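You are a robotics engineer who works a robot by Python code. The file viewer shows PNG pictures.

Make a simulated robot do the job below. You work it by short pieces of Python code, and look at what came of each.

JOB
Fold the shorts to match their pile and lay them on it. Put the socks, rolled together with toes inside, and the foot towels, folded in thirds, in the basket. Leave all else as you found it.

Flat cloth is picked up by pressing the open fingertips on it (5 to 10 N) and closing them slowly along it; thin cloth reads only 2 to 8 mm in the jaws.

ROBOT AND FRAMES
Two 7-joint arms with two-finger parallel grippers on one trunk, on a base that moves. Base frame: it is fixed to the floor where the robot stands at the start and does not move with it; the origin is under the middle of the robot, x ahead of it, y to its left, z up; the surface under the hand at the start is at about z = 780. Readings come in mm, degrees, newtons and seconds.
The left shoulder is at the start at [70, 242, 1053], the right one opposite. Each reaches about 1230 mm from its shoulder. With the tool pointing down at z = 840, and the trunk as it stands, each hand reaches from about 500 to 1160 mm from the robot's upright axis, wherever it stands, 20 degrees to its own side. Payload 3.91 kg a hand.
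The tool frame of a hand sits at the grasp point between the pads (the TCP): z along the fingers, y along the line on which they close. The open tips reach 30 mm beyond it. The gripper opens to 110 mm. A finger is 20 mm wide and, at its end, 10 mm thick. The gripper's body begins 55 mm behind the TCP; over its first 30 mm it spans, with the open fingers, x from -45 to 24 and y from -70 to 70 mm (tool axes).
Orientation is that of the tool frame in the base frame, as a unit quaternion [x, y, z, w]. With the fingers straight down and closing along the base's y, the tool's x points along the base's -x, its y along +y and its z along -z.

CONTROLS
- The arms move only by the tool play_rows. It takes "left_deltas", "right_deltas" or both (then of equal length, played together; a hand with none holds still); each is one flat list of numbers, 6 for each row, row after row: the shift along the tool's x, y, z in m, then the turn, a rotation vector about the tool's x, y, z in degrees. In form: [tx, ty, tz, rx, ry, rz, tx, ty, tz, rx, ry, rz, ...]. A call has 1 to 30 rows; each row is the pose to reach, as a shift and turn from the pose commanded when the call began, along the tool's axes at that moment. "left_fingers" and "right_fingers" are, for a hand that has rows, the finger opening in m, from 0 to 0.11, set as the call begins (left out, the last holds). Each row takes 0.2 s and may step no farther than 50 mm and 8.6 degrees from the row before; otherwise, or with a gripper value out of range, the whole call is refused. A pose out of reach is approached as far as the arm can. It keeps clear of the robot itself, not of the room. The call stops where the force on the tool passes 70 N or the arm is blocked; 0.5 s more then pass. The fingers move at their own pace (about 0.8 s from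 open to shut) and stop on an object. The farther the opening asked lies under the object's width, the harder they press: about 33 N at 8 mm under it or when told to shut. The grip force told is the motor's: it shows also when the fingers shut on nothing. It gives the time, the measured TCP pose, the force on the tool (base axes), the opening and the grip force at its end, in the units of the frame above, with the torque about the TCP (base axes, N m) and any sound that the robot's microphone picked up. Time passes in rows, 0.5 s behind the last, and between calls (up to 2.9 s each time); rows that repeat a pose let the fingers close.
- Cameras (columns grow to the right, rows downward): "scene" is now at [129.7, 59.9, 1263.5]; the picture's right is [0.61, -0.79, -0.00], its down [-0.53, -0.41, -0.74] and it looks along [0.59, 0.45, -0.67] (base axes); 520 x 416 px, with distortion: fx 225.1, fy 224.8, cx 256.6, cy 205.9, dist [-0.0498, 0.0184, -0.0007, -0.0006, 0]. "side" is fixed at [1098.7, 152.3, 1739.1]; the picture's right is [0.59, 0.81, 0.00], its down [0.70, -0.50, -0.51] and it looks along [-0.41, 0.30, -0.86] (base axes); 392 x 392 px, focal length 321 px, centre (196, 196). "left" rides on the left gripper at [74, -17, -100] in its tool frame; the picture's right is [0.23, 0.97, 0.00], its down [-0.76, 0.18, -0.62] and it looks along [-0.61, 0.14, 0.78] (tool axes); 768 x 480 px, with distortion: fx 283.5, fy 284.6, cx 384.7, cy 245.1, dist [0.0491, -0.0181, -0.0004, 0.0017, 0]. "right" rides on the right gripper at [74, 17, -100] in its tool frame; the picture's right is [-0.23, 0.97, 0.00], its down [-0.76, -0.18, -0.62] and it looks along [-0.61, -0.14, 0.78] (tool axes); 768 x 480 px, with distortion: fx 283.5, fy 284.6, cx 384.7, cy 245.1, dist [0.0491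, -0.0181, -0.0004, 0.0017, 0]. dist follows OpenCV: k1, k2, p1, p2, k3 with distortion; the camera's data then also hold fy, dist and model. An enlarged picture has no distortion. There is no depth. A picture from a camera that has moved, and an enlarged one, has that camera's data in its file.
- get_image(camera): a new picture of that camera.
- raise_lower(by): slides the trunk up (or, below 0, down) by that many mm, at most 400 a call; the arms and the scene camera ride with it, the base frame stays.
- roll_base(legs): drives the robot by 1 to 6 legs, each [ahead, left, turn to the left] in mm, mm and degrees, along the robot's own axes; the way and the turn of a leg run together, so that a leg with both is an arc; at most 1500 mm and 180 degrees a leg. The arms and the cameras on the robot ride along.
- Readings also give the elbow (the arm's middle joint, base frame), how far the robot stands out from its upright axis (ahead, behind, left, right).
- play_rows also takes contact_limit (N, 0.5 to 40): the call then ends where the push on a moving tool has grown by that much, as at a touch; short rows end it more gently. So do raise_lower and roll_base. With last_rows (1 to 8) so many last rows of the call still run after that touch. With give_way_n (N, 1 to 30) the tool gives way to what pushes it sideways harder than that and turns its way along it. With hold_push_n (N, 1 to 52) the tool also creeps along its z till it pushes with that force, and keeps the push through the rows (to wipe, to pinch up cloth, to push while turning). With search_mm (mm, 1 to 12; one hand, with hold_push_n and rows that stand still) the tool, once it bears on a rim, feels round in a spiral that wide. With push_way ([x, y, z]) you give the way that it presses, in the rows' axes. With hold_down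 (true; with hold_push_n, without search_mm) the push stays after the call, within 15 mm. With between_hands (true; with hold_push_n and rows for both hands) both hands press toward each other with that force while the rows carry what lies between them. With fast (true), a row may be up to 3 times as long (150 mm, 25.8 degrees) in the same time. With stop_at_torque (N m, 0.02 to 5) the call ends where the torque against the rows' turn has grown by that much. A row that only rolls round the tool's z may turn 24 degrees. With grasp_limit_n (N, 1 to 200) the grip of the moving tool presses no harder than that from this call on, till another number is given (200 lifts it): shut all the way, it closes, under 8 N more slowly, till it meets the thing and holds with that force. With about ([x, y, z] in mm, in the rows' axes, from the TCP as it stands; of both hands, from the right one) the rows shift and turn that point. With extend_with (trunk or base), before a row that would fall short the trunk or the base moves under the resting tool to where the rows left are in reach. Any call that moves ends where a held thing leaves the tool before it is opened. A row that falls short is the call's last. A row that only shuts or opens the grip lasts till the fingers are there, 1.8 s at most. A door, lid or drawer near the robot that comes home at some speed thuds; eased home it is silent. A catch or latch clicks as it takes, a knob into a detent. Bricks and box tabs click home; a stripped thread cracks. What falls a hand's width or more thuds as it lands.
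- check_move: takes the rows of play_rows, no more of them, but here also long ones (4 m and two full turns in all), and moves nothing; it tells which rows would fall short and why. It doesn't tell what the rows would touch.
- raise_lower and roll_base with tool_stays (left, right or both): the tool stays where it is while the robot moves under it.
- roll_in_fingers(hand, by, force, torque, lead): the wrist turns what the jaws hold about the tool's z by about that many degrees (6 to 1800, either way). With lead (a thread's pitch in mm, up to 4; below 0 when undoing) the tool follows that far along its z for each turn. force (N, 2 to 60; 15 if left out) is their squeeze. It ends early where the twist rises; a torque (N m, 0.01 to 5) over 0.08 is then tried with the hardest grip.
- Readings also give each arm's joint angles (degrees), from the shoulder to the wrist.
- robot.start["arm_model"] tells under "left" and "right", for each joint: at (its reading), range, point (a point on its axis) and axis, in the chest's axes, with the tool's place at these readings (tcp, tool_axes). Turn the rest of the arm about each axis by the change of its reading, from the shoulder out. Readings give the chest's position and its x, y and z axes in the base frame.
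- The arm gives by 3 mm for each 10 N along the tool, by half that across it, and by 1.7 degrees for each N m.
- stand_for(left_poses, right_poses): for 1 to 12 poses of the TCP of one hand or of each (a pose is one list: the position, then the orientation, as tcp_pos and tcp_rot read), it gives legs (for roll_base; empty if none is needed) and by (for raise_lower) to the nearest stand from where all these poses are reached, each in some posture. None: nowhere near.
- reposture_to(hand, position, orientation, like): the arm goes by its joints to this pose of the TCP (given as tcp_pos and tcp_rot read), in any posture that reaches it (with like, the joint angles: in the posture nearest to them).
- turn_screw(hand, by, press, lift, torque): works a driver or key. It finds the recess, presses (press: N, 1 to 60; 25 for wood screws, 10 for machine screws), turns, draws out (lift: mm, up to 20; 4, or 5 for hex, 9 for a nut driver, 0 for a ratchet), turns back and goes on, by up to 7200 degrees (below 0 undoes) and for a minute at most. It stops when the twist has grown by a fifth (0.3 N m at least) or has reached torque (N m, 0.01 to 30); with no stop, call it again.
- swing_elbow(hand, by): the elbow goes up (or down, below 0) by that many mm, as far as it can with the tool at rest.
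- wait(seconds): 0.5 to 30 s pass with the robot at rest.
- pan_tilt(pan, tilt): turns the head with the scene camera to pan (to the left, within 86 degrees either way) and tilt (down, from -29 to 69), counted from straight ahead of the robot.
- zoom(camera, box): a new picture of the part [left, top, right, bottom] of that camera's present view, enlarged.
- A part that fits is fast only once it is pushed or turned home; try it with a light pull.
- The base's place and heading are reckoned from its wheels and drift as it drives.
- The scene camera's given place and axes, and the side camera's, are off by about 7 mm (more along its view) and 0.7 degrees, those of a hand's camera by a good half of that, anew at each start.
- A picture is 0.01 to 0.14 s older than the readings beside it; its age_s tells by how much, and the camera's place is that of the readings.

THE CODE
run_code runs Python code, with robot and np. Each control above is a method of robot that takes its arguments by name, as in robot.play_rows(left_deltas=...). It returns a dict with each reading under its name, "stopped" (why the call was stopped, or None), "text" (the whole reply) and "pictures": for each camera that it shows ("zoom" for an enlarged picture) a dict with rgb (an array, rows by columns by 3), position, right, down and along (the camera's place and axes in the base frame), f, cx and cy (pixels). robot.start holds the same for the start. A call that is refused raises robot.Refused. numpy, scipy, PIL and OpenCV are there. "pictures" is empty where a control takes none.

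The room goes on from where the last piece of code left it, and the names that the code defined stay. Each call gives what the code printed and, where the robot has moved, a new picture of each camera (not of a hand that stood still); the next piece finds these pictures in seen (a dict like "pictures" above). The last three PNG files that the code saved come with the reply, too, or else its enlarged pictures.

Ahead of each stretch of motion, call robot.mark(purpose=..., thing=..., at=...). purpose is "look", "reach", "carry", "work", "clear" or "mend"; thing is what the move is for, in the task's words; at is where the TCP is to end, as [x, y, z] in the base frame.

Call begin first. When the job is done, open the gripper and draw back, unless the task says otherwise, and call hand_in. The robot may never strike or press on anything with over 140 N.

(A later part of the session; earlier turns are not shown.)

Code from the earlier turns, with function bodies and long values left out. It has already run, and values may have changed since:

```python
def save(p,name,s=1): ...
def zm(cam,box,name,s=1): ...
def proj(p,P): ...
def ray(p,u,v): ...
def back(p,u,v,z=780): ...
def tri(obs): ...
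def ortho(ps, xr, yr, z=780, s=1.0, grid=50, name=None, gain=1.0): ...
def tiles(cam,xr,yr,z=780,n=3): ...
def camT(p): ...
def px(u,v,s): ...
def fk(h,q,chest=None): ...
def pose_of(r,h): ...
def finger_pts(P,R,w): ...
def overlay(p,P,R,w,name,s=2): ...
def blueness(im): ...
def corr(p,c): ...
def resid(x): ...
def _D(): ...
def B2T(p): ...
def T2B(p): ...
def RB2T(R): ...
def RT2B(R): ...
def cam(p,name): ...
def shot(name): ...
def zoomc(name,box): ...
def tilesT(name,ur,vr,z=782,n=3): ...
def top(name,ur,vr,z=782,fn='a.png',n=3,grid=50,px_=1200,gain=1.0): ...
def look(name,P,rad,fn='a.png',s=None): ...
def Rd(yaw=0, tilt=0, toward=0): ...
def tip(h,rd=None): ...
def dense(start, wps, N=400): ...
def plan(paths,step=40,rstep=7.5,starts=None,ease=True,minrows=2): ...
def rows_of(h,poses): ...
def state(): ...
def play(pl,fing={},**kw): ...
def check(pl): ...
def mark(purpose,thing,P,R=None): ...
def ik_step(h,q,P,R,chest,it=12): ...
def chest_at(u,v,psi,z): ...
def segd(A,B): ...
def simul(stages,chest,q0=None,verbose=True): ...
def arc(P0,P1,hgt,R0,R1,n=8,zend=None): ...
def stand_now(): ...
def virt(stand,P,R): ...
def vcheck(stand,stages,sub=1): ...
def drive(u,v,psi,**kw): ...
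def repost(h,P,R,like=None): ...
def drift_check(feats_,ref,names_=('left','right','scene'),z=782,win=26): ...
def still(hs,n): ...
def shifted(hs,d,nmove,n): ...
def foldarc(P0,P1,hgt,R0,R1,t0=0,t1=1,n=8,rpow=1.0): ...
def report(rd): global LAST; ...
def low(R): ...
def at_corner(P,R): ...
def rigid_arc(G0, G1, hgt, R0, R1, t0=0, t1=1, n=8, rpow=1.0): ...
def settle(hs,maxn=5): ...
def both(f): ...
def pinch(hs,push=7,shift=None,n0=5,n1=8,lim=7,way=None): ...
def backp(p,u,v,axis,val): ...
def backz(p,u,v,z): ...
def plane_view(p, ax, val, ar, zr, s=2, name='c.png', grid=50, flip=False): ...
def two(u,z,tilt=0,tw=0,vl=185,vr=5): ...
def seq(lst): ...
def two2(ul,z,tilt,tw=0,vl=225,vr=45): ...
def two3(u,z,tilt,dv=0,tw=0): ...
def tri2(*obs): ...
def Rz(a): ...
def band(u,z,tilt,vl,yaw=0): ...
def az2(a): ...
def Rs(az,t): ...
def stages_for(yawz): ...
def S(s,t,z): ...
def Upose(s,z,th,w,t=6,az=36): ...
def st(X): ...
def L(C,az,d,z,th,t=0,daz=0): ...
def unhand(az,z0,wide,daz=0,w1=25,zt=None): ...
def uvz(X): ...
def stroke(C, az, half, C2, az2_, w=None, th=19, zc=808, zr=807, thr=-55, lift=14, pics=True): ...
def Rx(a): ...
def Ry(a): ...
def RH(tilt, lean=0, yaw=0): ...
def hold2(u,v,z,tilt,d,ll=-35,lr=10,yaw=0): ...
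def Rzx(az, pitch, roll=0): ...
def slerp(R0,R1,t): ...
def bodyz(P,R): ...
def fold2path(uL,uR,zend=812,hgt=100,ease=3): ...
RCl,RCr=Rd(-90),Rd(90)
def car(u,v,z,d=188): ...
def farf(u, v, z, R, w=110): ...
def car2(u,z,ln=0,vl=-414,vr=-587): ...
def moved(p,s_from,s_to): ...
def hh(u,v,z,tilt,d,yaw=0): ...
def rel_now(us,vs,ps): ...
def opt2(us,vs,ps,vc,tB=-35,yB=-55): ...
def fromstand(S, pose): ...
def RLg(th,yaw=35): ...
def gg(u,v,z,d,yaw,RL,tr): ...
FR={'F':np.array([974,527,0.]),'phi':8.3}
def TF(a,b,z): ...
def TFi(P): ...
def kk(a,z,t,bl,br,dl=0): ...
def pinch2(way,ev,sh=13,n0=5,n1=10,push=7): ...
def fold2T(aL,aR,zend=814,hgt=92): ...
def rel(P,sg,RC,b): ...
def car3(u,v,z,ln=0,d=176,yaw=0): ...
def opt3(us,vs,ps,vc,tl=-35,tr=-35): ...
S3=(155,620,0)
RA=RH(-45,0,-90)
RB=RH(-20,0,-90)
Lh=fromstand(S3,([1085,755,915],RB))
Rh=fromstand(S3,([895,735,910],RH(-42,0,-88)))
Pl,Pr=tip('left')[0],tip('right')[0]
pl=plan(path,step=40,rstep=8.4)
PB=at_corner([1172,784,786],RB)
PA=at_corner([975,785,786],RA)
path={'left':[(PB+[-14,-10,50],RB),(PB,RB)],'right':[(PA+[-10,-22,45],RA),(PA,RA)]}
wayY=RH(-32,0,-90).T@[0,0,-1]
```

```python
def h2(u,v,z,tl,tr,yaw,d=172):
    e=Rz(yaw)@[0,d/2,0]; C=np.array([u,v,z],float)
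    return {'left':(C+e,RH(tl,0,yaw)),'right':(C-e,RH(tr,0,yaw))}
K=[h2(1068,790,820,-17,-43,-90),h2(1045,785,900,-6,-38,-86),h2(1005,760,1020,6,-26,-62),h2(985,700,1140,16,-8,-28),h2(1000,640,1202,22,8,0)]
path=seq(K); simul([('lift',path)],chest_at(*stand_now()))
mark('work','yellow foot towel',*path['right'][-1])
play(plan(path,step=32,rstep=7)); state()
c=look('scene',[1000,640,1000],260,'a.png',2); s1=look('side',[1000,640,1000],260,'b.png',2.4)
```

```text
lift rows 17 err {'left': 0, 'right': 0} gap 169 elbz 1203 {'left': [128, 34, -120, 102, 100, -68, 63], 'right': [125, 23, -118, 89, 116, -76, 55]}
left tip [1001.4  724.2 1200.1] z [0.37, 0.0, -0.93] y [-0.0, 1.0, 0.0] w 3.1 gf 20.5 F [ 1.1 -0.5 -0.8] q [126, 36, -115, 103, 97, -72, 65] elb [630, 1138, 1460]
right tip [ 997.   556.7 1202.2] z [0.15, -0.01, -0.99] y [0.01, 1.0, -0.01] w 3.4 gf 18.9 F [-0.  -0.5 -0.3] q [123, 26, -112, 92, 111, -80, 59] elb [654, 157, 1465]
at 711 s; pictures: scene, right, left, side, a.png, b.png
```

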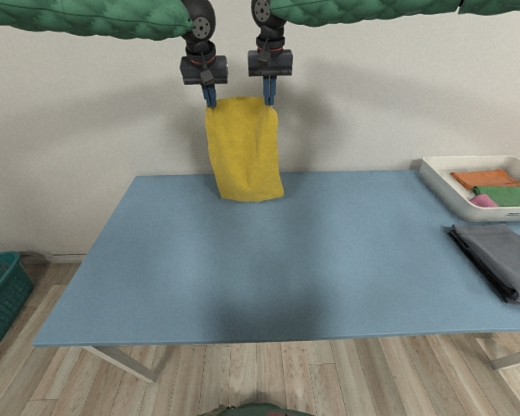

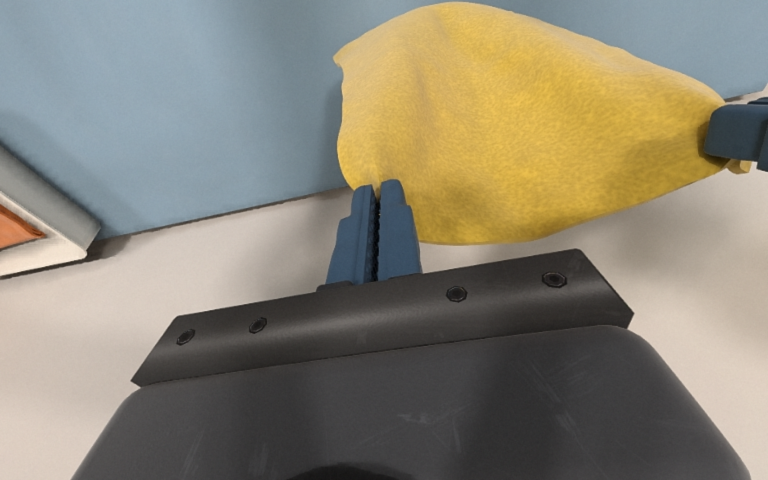

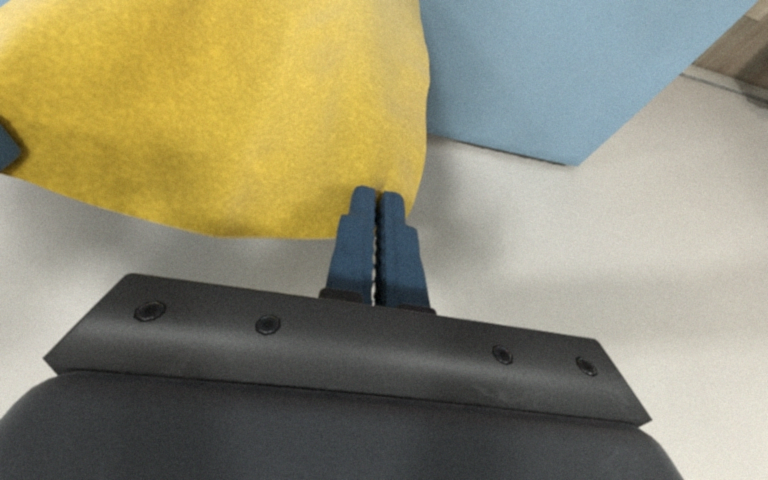

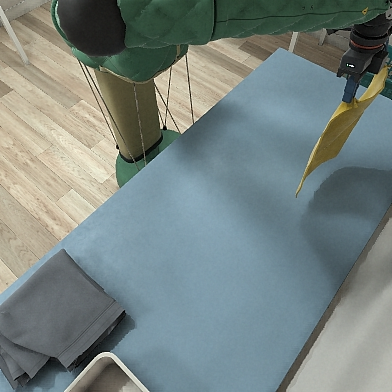

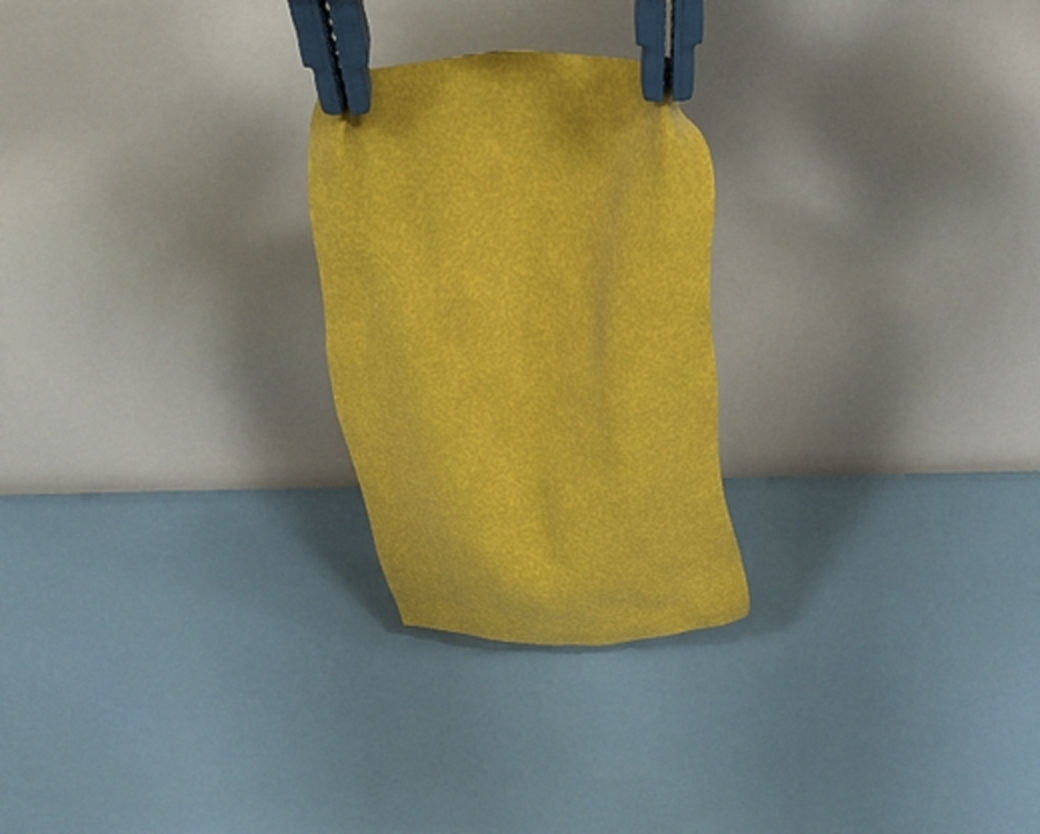

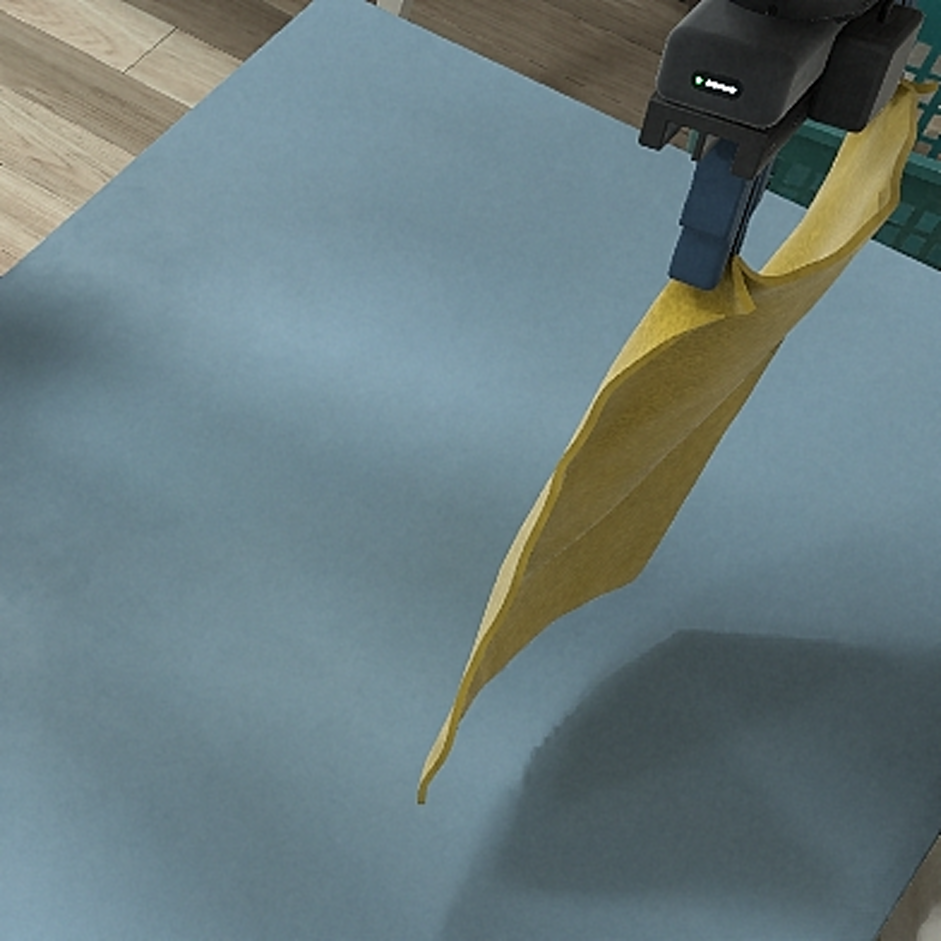

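```python
K=[h2(u,640,z,22,8,0,174) for u,z in [(1035,1190),(1028,1160),(990,1132),(930,1087),(850,1017),(775,952),(715,908)]]
path=seq(K); simul([('lay',path)],chest_at(*stand_now()))
mark('work','yellow foot towel',*path['right'][-1])
play(plan(path,step=24)); state()
top('scene',(620,1120),(420,860),z=785,fn='a.png')
top('side',(620,1120),(420,860),z=785,fn='b.png')
```

```text
lay rows 14 err {'left': 0, 'right': 0} gap 169 elbz 1297 {'left': [105, 43, -120, 141, 59, -73, 105], 'right': [106, 33, -118, 131, 80, -68, 97]}
left tip [715.1 727.8 908.2] z [0.37, 0.0, -0.93] y [0.0, 1.0, 0.0] w 3.1 gf 20.2 F [ 0.9 -0.2 -0.2] q [112, 40, -127, 142, 59, -69, 110] elb [663, 1168, 1349]
right tip [714.1 553.2 908.2] z [0.13, 0.0, -0.99] y [0.0, 1.0, 0.0] w 3.4 gf 19.3 F [-0.4 -0.4 -0.4] q [114, 30, -125, 133, 81, -61, 100] elb [677, 118, 1380]
a.png scale 2.0
b.png scale 2.0
at 717 s; pictures: scene, right, left, side, a.png, b.png
```

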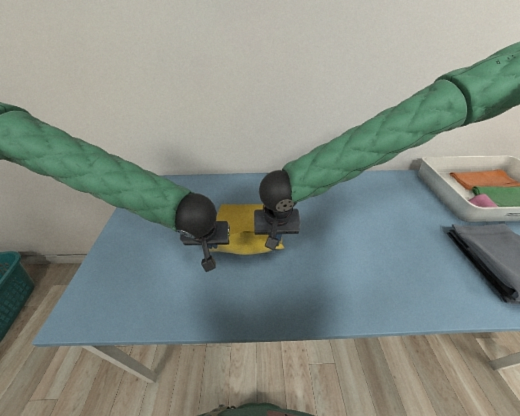

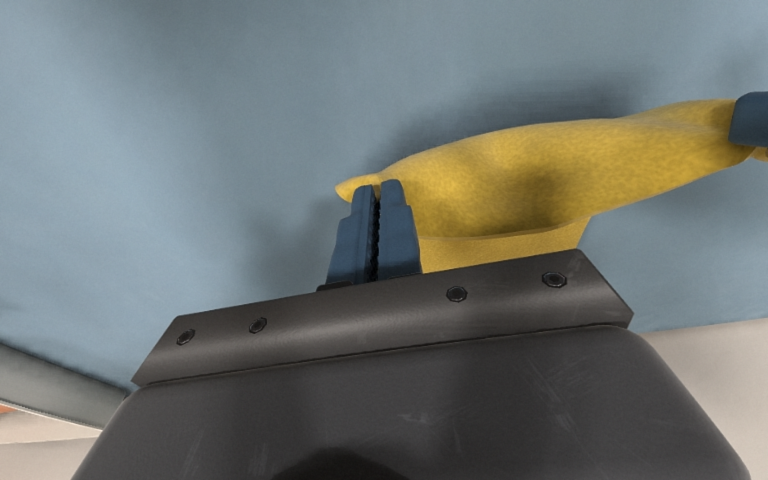

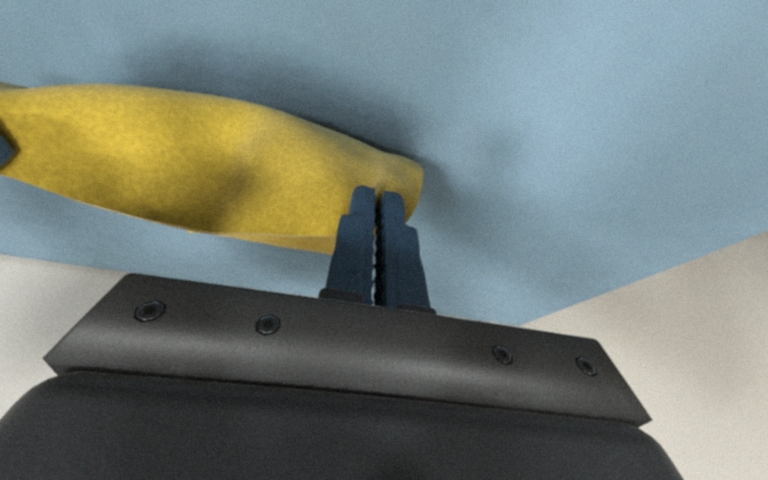

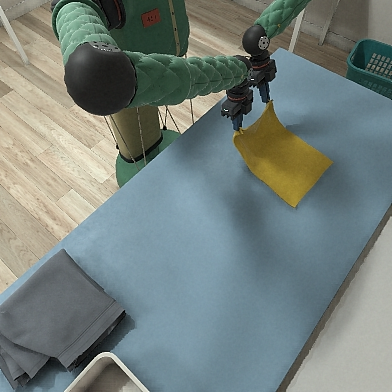

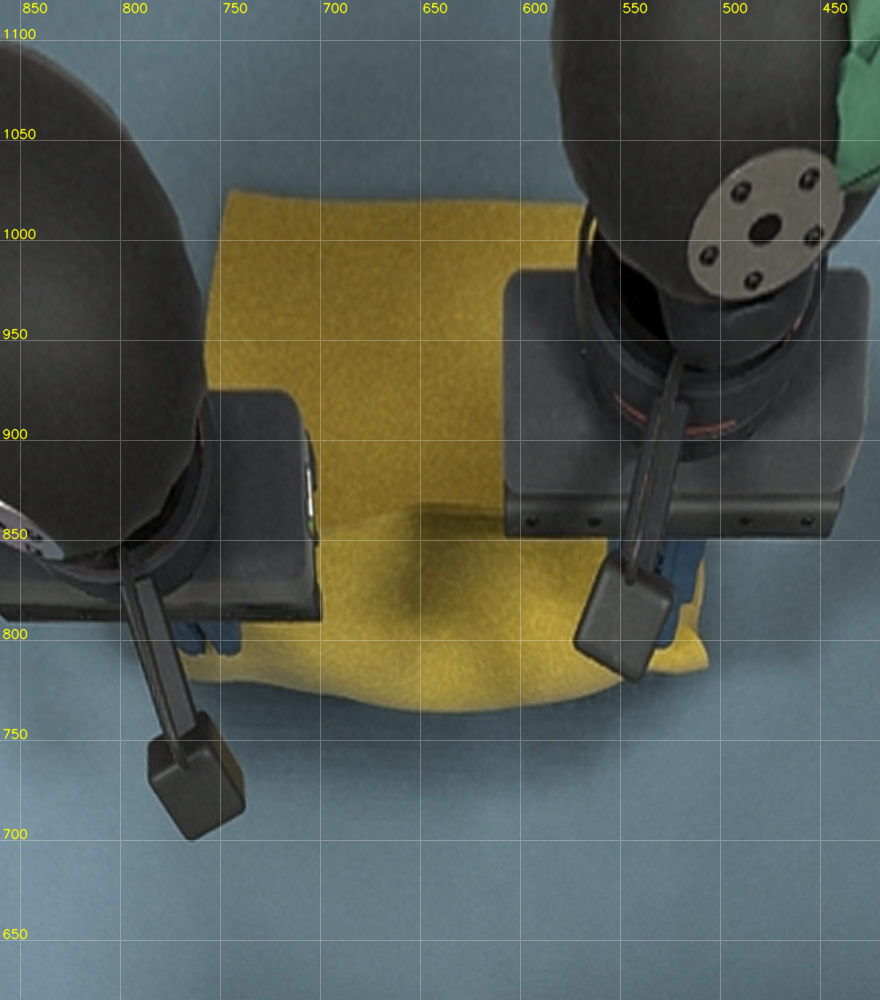

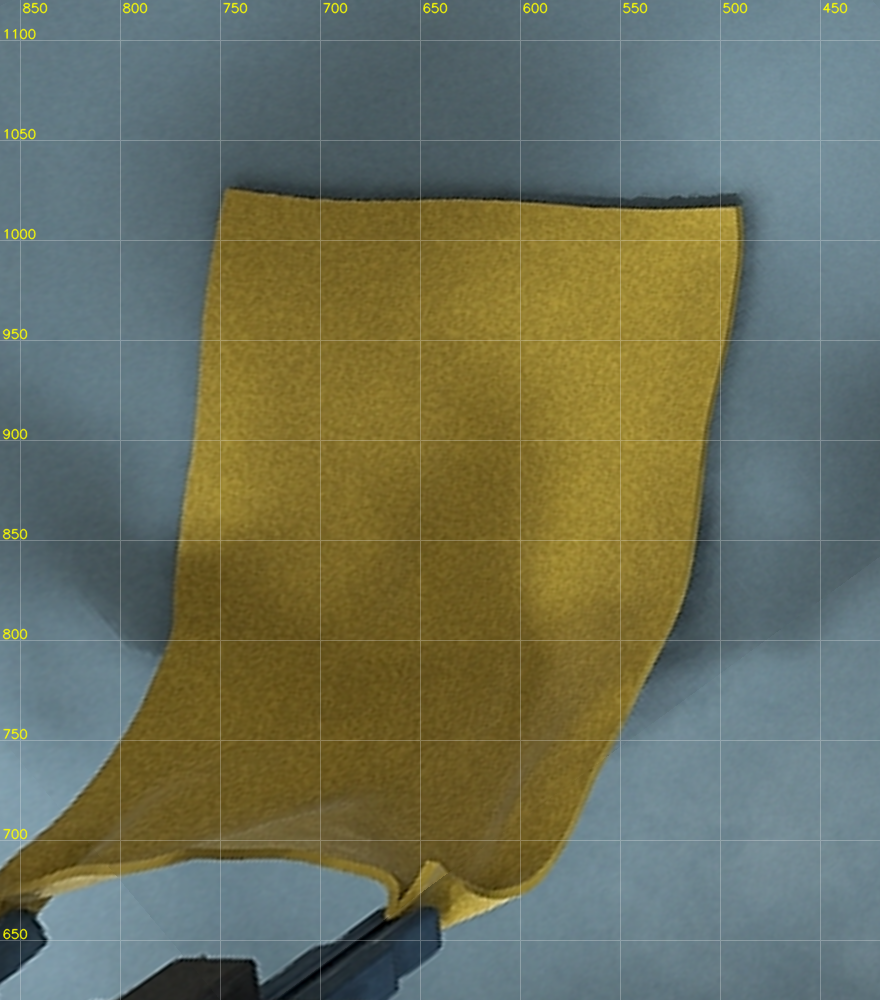

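```python
FR['F']=np.array([1020,633,0.]); FR['phi']=ph=-2.0
def ky(a,z,t): return {'left':(TF(a-1*t,84,z),RH(22-40*t,0,ph*t)),'right':(TF(a,-89,z),RH(8-46*t,0,ph*t))}
print(TFi(tip('left')[0]),TFi(tip('right')[0]))
K=[ky(-256,910,0.2),ky(-208,882,0.55),ky(-172,838,0.85),ky(-158,803,1)]
path=seq(K); simul([('fold',path)],chest_at(*stand_now()))
mark('work','yellow foot towel',*path['right'][-1])
play(plan(path,step=20,rstep=7)); state()
top('scene',(700,1080),(450,830),z=790,fn='a.png')
top('left',(720,960),(640,820),z=790,fn='b.png',grid=20,px_=600)
top('right',(720,960),(470,650),z=790,fn='c.png',grid=20,px_=600)
```

```text
[-308.    84.1  908.2] [-302.9  -90.4  908.2]
fold rows 8 err {'left': 0, 'right': 0} gap 173 elbz 1215 {'left': [100, 31, -126, 100, 113, -67, 56], 'right': [93, 22, -121, 85, 129, -83, 51]}
left tip [864.5 722.5 802.6] z [-0.31, 0.01, -0.95] y [0.04, 1.0, -0.0] w 3.1 gf 20.6 F [-0.8  0.6 -0.1] q [99, 33, -123, 102, 109, -69, 58] elb [719, 1110, 1263]
right tip [860.  550.3 803.5] z [-0.61, 0.02, -0.79] y [0.03, 1.0, 0.0] w 3.6 gf 19.4 F [ 0.7 -0.1 -0.1] q [93, 23, -119, 88, 127, -82, 52] elb [736, 176, 1218]
a.png scale 2.632
b.png scale 3.333
c.png scale 3.333
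at 721 s; pictures: scene, right, left, side, a.png, b.png, c.png
```

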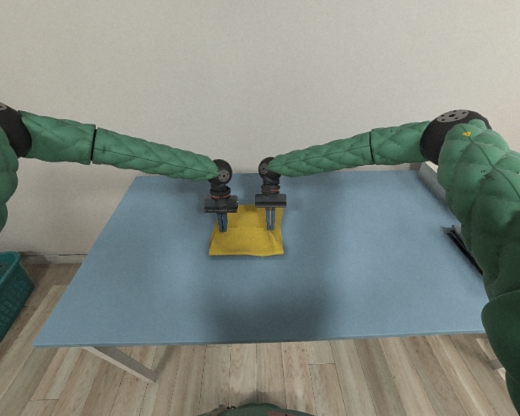

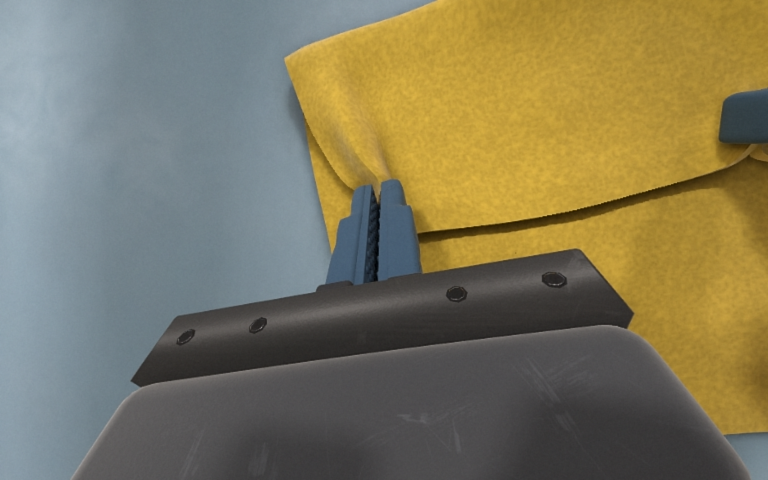

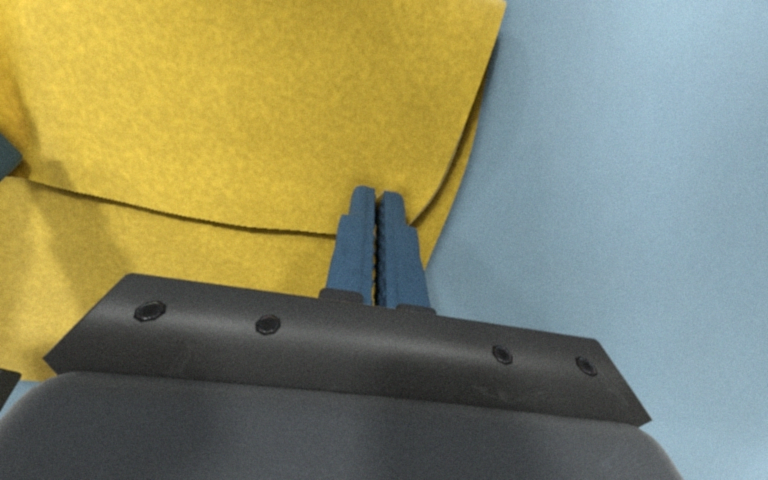

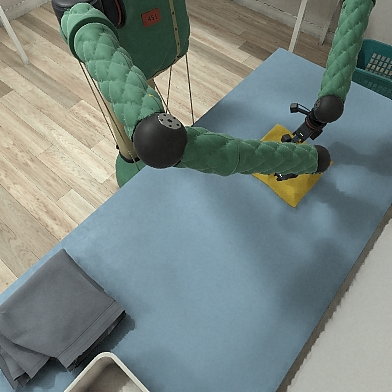

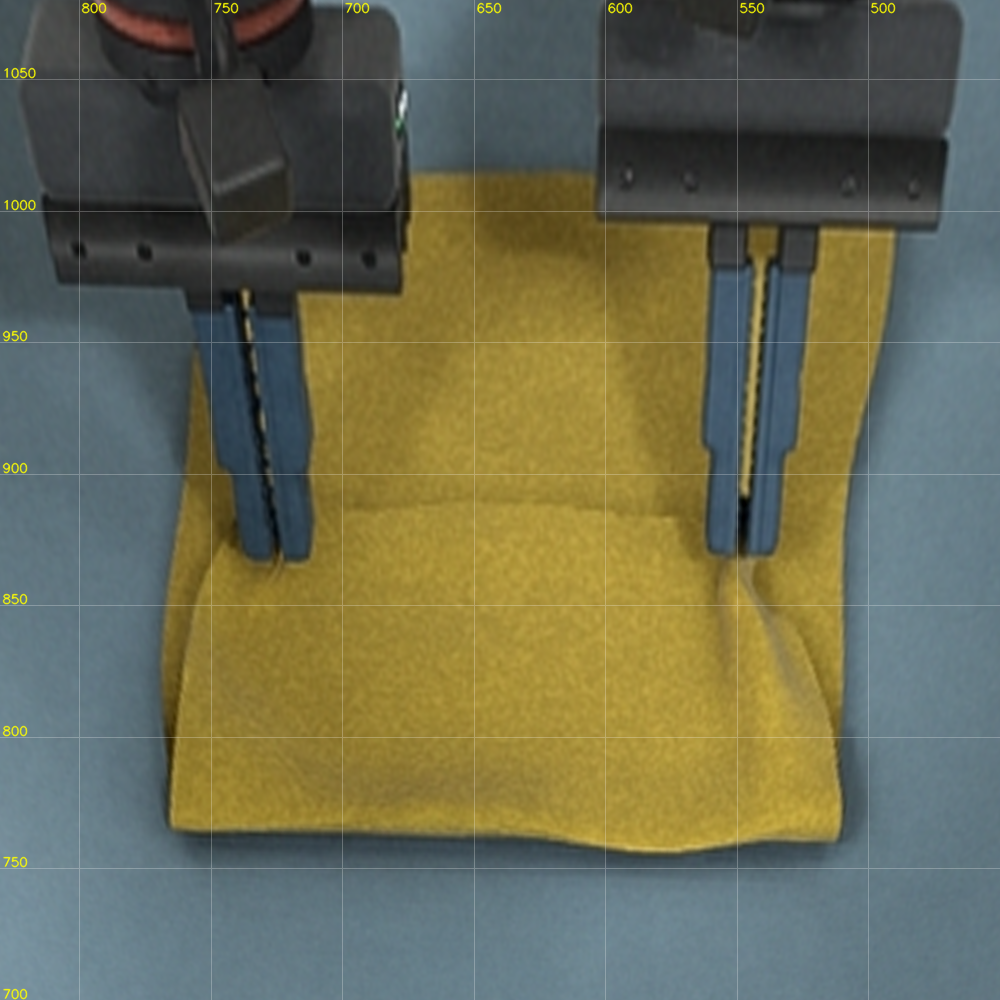

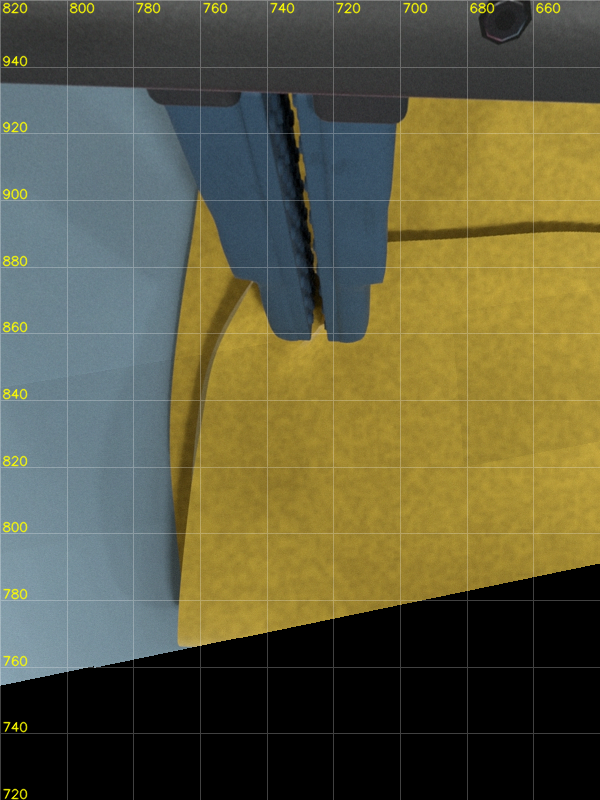

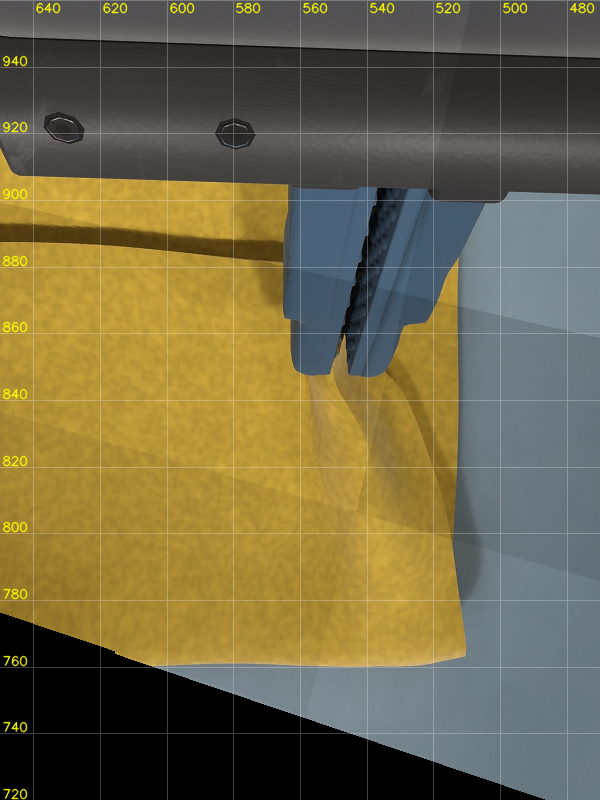

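```python
RP=RH(-45,0,ph); ev=Rz(ph)@[0,1.,0]; eu=Rz(ph)@[1.,0,0]
Pl,Rl=tip('left'); Pr,Rr=tip('right')
GL=np.array([1023-9,719,785.5]); GR=np.array([1016-9,519,785.5])
path={'left':[(Pl+[3,3,8],Rl),(Pl+[25,6,34],Rl),(np.array([945,722,848.]),slerp(Rl,RP,0.7)),(at_corner(GL,RP)+[0,0,30],RP)],
      'right':[(Pr+[5,-3,7],Rr),(Pr+[30,-8,30],Rr),(np.array([945,528,846.]),RP),(at_corner(GR,RP)+[0,0,30],RP)]}
simul([('go',path)],chest_at(*stand_now()))
pl=plan(path,step=28,rstep=8); pl={h:[tip(h)]+pl[h] for h in pl}
mark('clear','yellow foot towel',*path['right'][1])
play({h:pl[h][:4] for h in pl},{'left':36,'right':36},grasp_limit_n=200)
mark('reach','yellow foot towel',*path['right'][-1])
play({h:pl[h][4:] for h in pl}); state()
top('scene',(700,1080),(450,830),z=789,fn='a.png')
top('left',(840,1080),(620,820),z=786,fn='b.png',grid=20,px_=700)
top('right',(840,1080),(440,640),z=786,fn='c.png',grid=20,px_=700)
```

```text
go rows 7 err {'left': 0, 'right': 0} gap 181 elbz 1177 {'left': [89, 15, -122, 54, 134, -102, 31], 'right': [89, 12, -121, 53, 135, -102, 34]}
left tip [1006.7  718.9  822.2] z [-0.71, 0.02, -0.7] y [0.03, 1.0, 0.0] w 36.1 gf 0.0 F [-1.9  2.5  0.5] q [90, 18, -119, 59, 132, -102, 35] elb [772, 976, 1188]
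right tip [1000.3  518.8  821.8] z [-0.71, 0.03, -0.71] y [0.03, 1.0, 0.0] w 35.5 gf 0.1 F [ 0.6 -0.  -0.8] q [89, 14, -118, 58, 133, -101, 37] elb [759, 254, 1182]
a.png scale 2.632
b.png scale 3.5
c.png scale 3.5
at 725 s; pictures: scene, right, left, side, a.png, b.png, c.png
```

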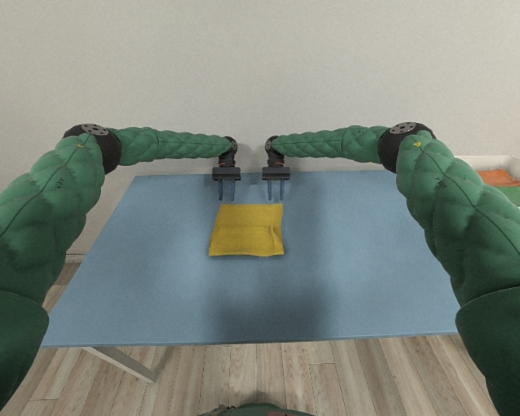

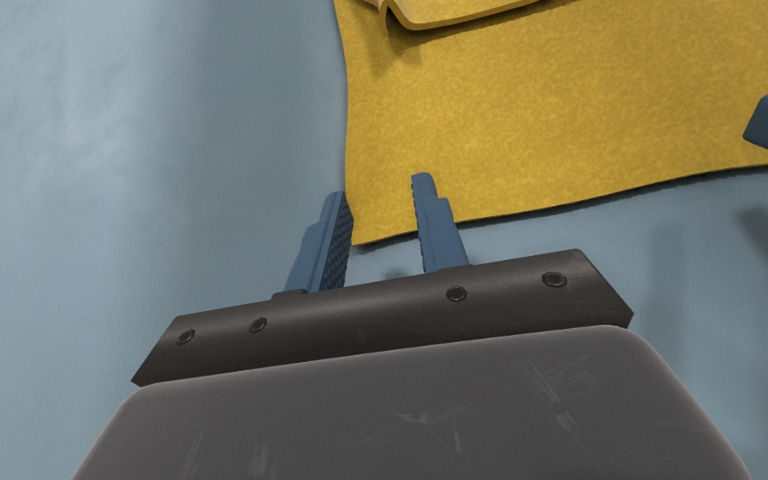

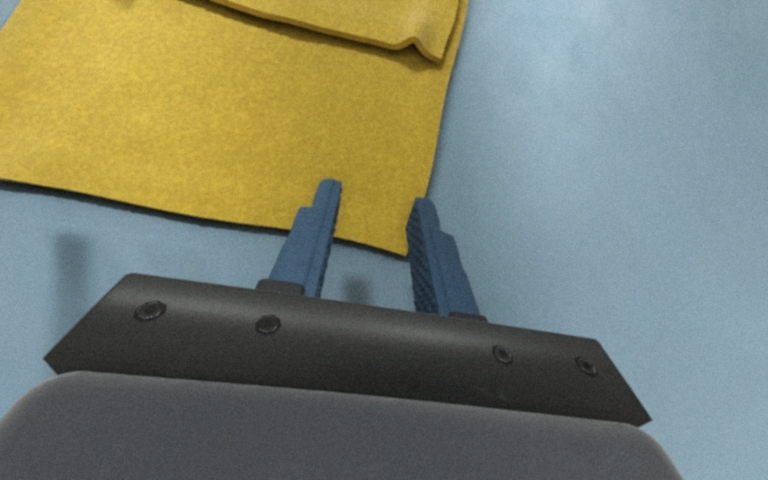

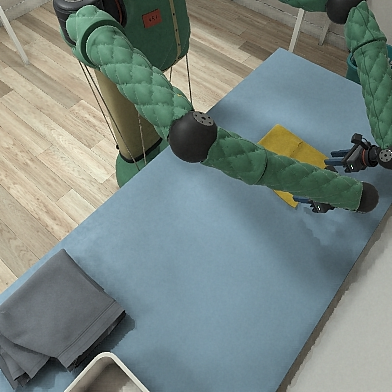

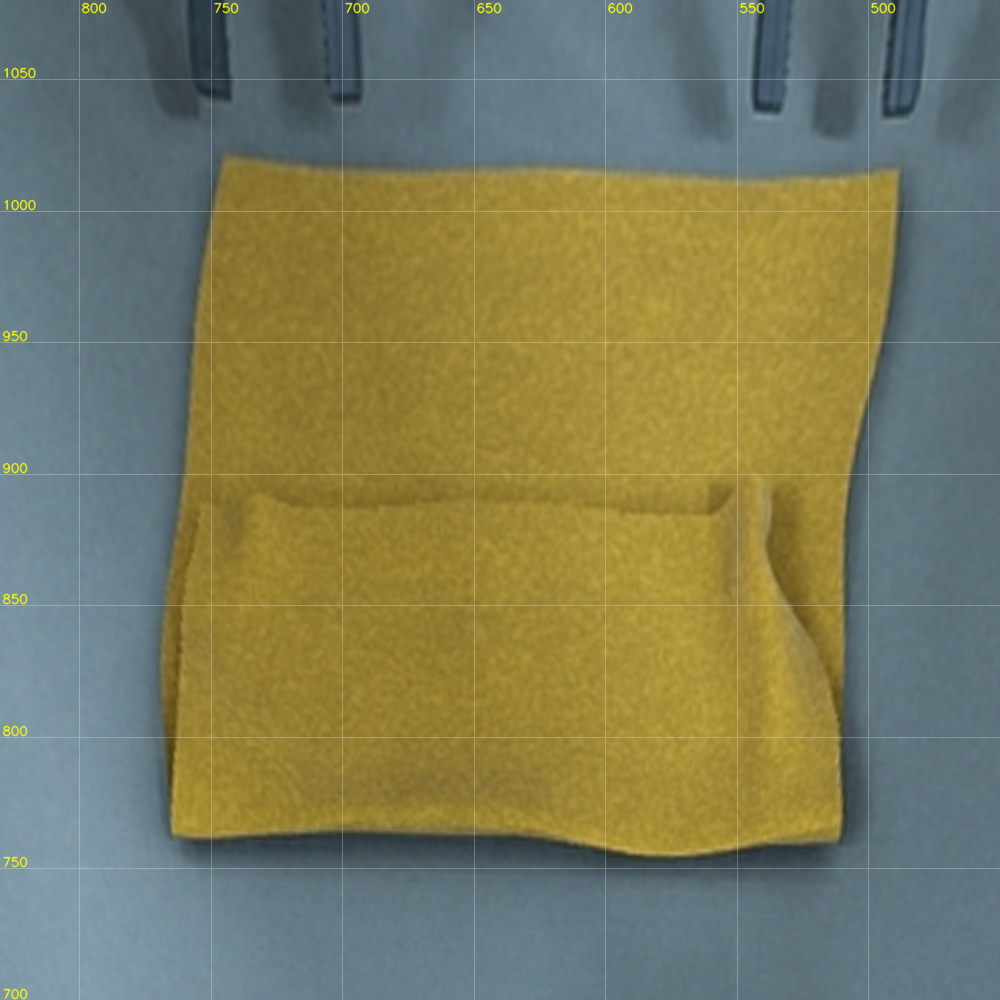

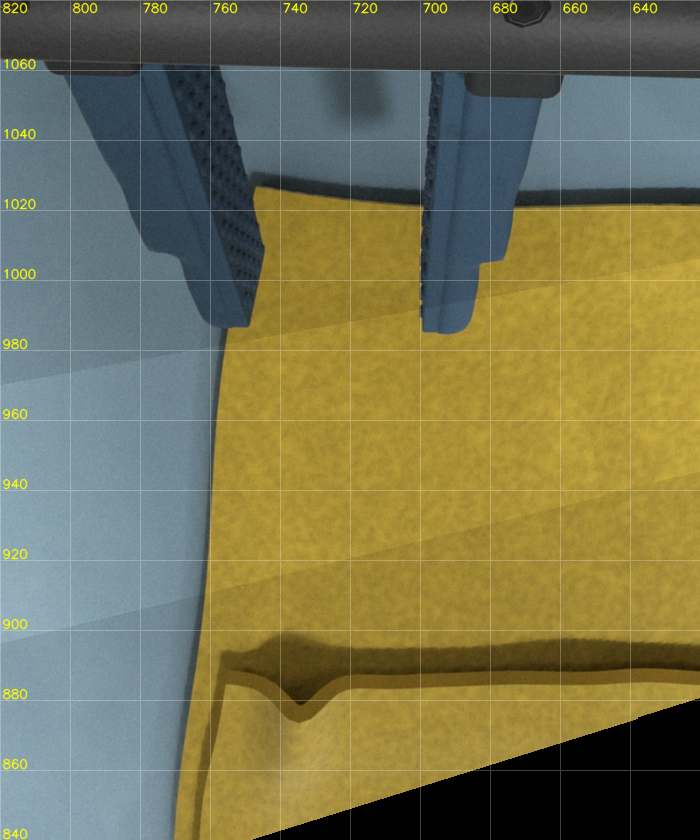

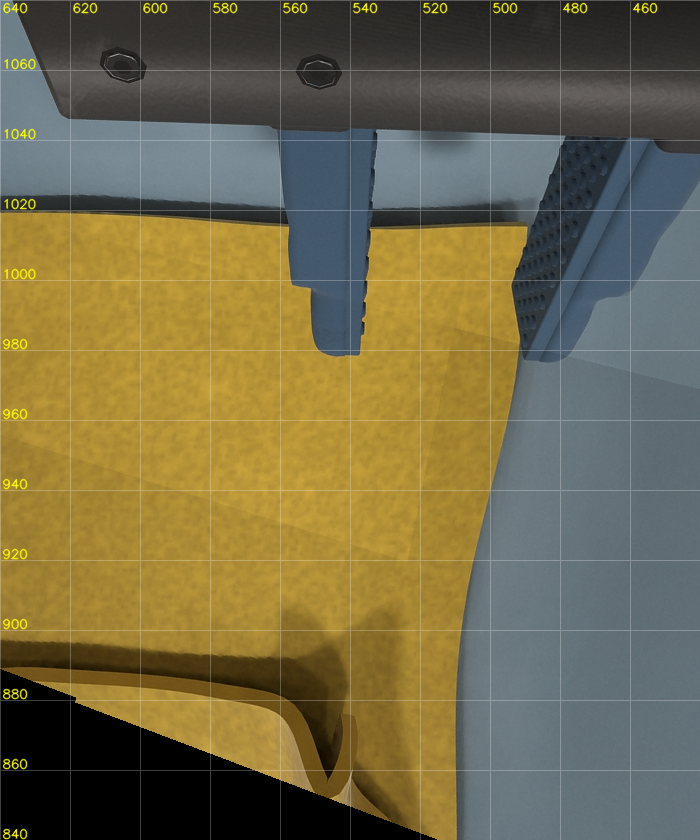

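```python
RM=RH(-30,0,ph)
PM=at_corner([879,549,792.5],RM)
path={'left':[(tip('left')[0],RP),(tip('left')[0],RP),(at_corner(GL+[0,0,1.5],RP),RP)],'right':[(np.array([940,538,838.]),RH(-38,0,ph)),(PM+[8,0,24],RM),(PM,RM)]}
mark('mend','yellow foot towel',PM,RM)
play(plan(path,step=24),{'right':32})
play(still(['right'],3),{'right':6},grasp_limit_n=8)
play(plan({'right':[(PM+[-3,-2,24],RM)]},step=12)); state()
a=look('right',tip('right')[0],60,'a.png',1.2); c=look('scene',[860,550,800],70,'b.png',1.6)
```

```text
left tip [1007.8  720.5  793.4] z [-0.7, 0.03, -0.71] y [0.04, 1.0, 0.0] w 36.1 gf 0.0 F [-2.   2.   0.4] q [88, 17, -119, 57, 130, -102, 33] elb [773, 969, 1168]
right tip [867.1 548.  821.4] z [-0.5, 0.01, -0.87] y [0.04, 1.0, -0.0] w 6.5 gf 3.3 F [ 0.3 -0.1 -0.8] q [96, 24, -120, 92, 122, -78, 56] elb [729, 163, 1246]
at 732 s; pictures: scene, right, left, side, a.png, b.png
```

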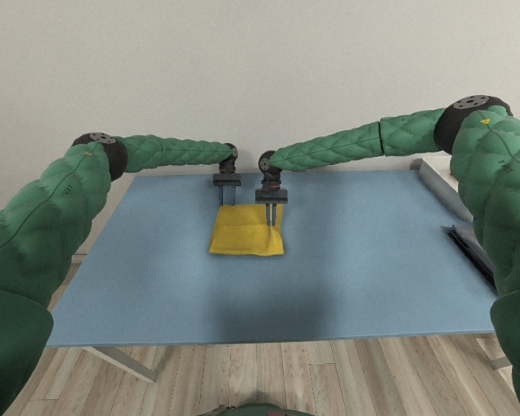

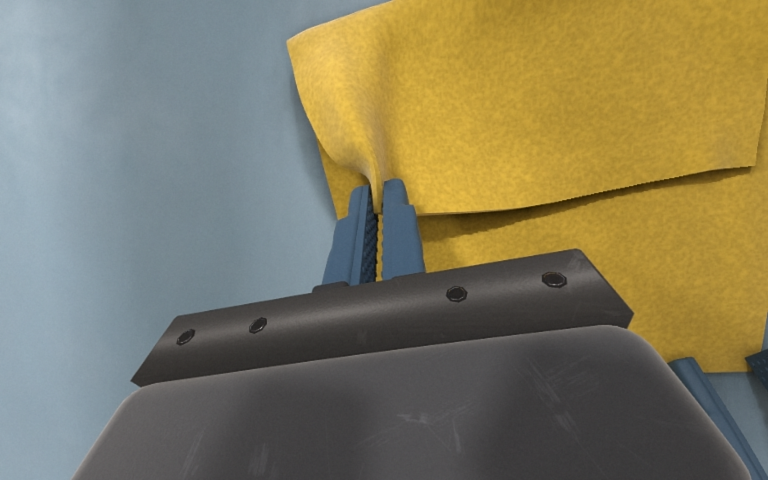

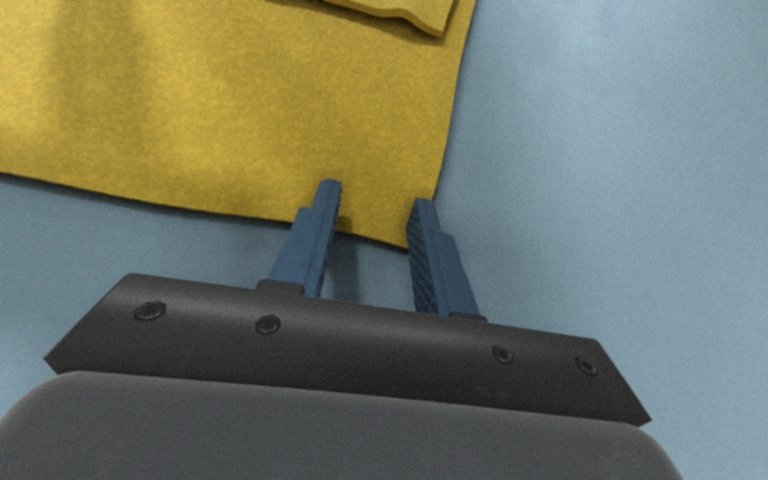

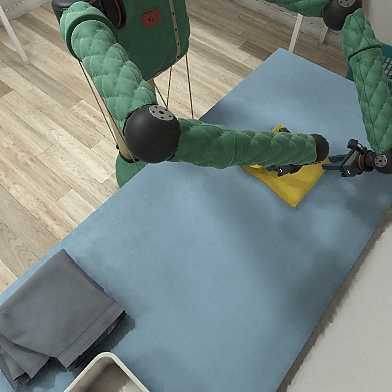

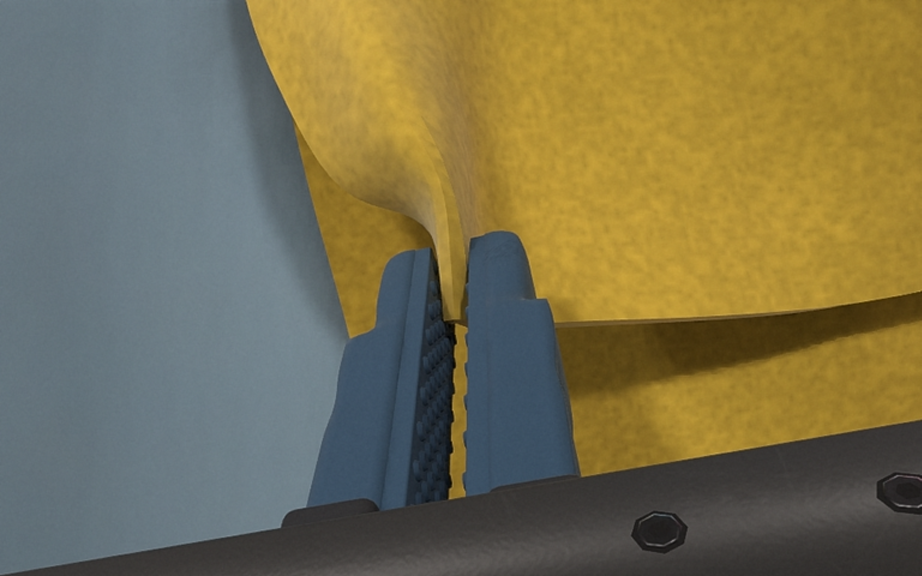

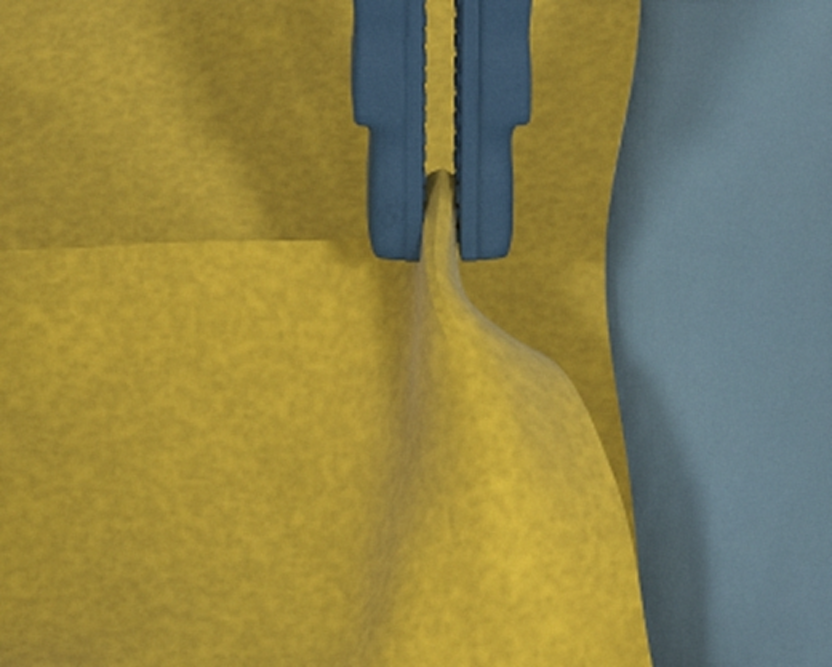

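```python
P,R=tip('right')
RM2=RH(-30,-28,ph)
mark('mend','yellow foot towel',P+[0,-8,0],RM2)
play(plan({'right':[(P+[0,-8,-3],RM2)]},step=10,rstep=8))
P,R=tip('right')
path={'right':[(P+[2,0,3],R),(P+[35,0,22],slerp(R,RP,0.3)),(np.array([960,525,842.]),slerp(R,RP,0.8)),(at_corner(GR,RP)+[0,0,22],RP)]}
pl=plan(path,step=26,rstep=8); pl={'right':[tip('right')]+pl['right']}
mark('reach','yellow foot towel',*path['right'][-1])
play(pl,{'right':36},grasp_limit_n=200); state()
top('scene',(700,1080),(450,830),z=789,fn='a.png')
top('right',(840,1080),(440,640),z=786,fn='c.png',grid=20,px_=700)
```

```text
STOPPED: stopped in row 5 (right hand): the held thing left the tool; the commanded pose is now the measured one
  > stopped in row 5 (right hand): the held thing left the tool; the commanded pose is now the measured one
left tip [1007.   720.4  793.5] z [-0.7, 0.03, -0.71] y [0.04, 1.0, 0.0] w 36.1 gf 0.0 F [-2.   2.1  0.8] q [88, 17, -119, 57, 130, -102, 33] elb [772, 971, 1168]
right tip [1000.3  517.9  814.5] z [-0.71, 0.03, -0.71] y [0.04, 1.0, 0.0] w 36.1 gf 0.1 F [ 0.7  0.4 -0.7] q [89, 14, -118, 57, 133, -101, 37] elb [760, 257, 1178]
a.png scale 2.632
c.png scale 3.5
at 736 s; pictures: scene, right, side, a.png, c.png
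```

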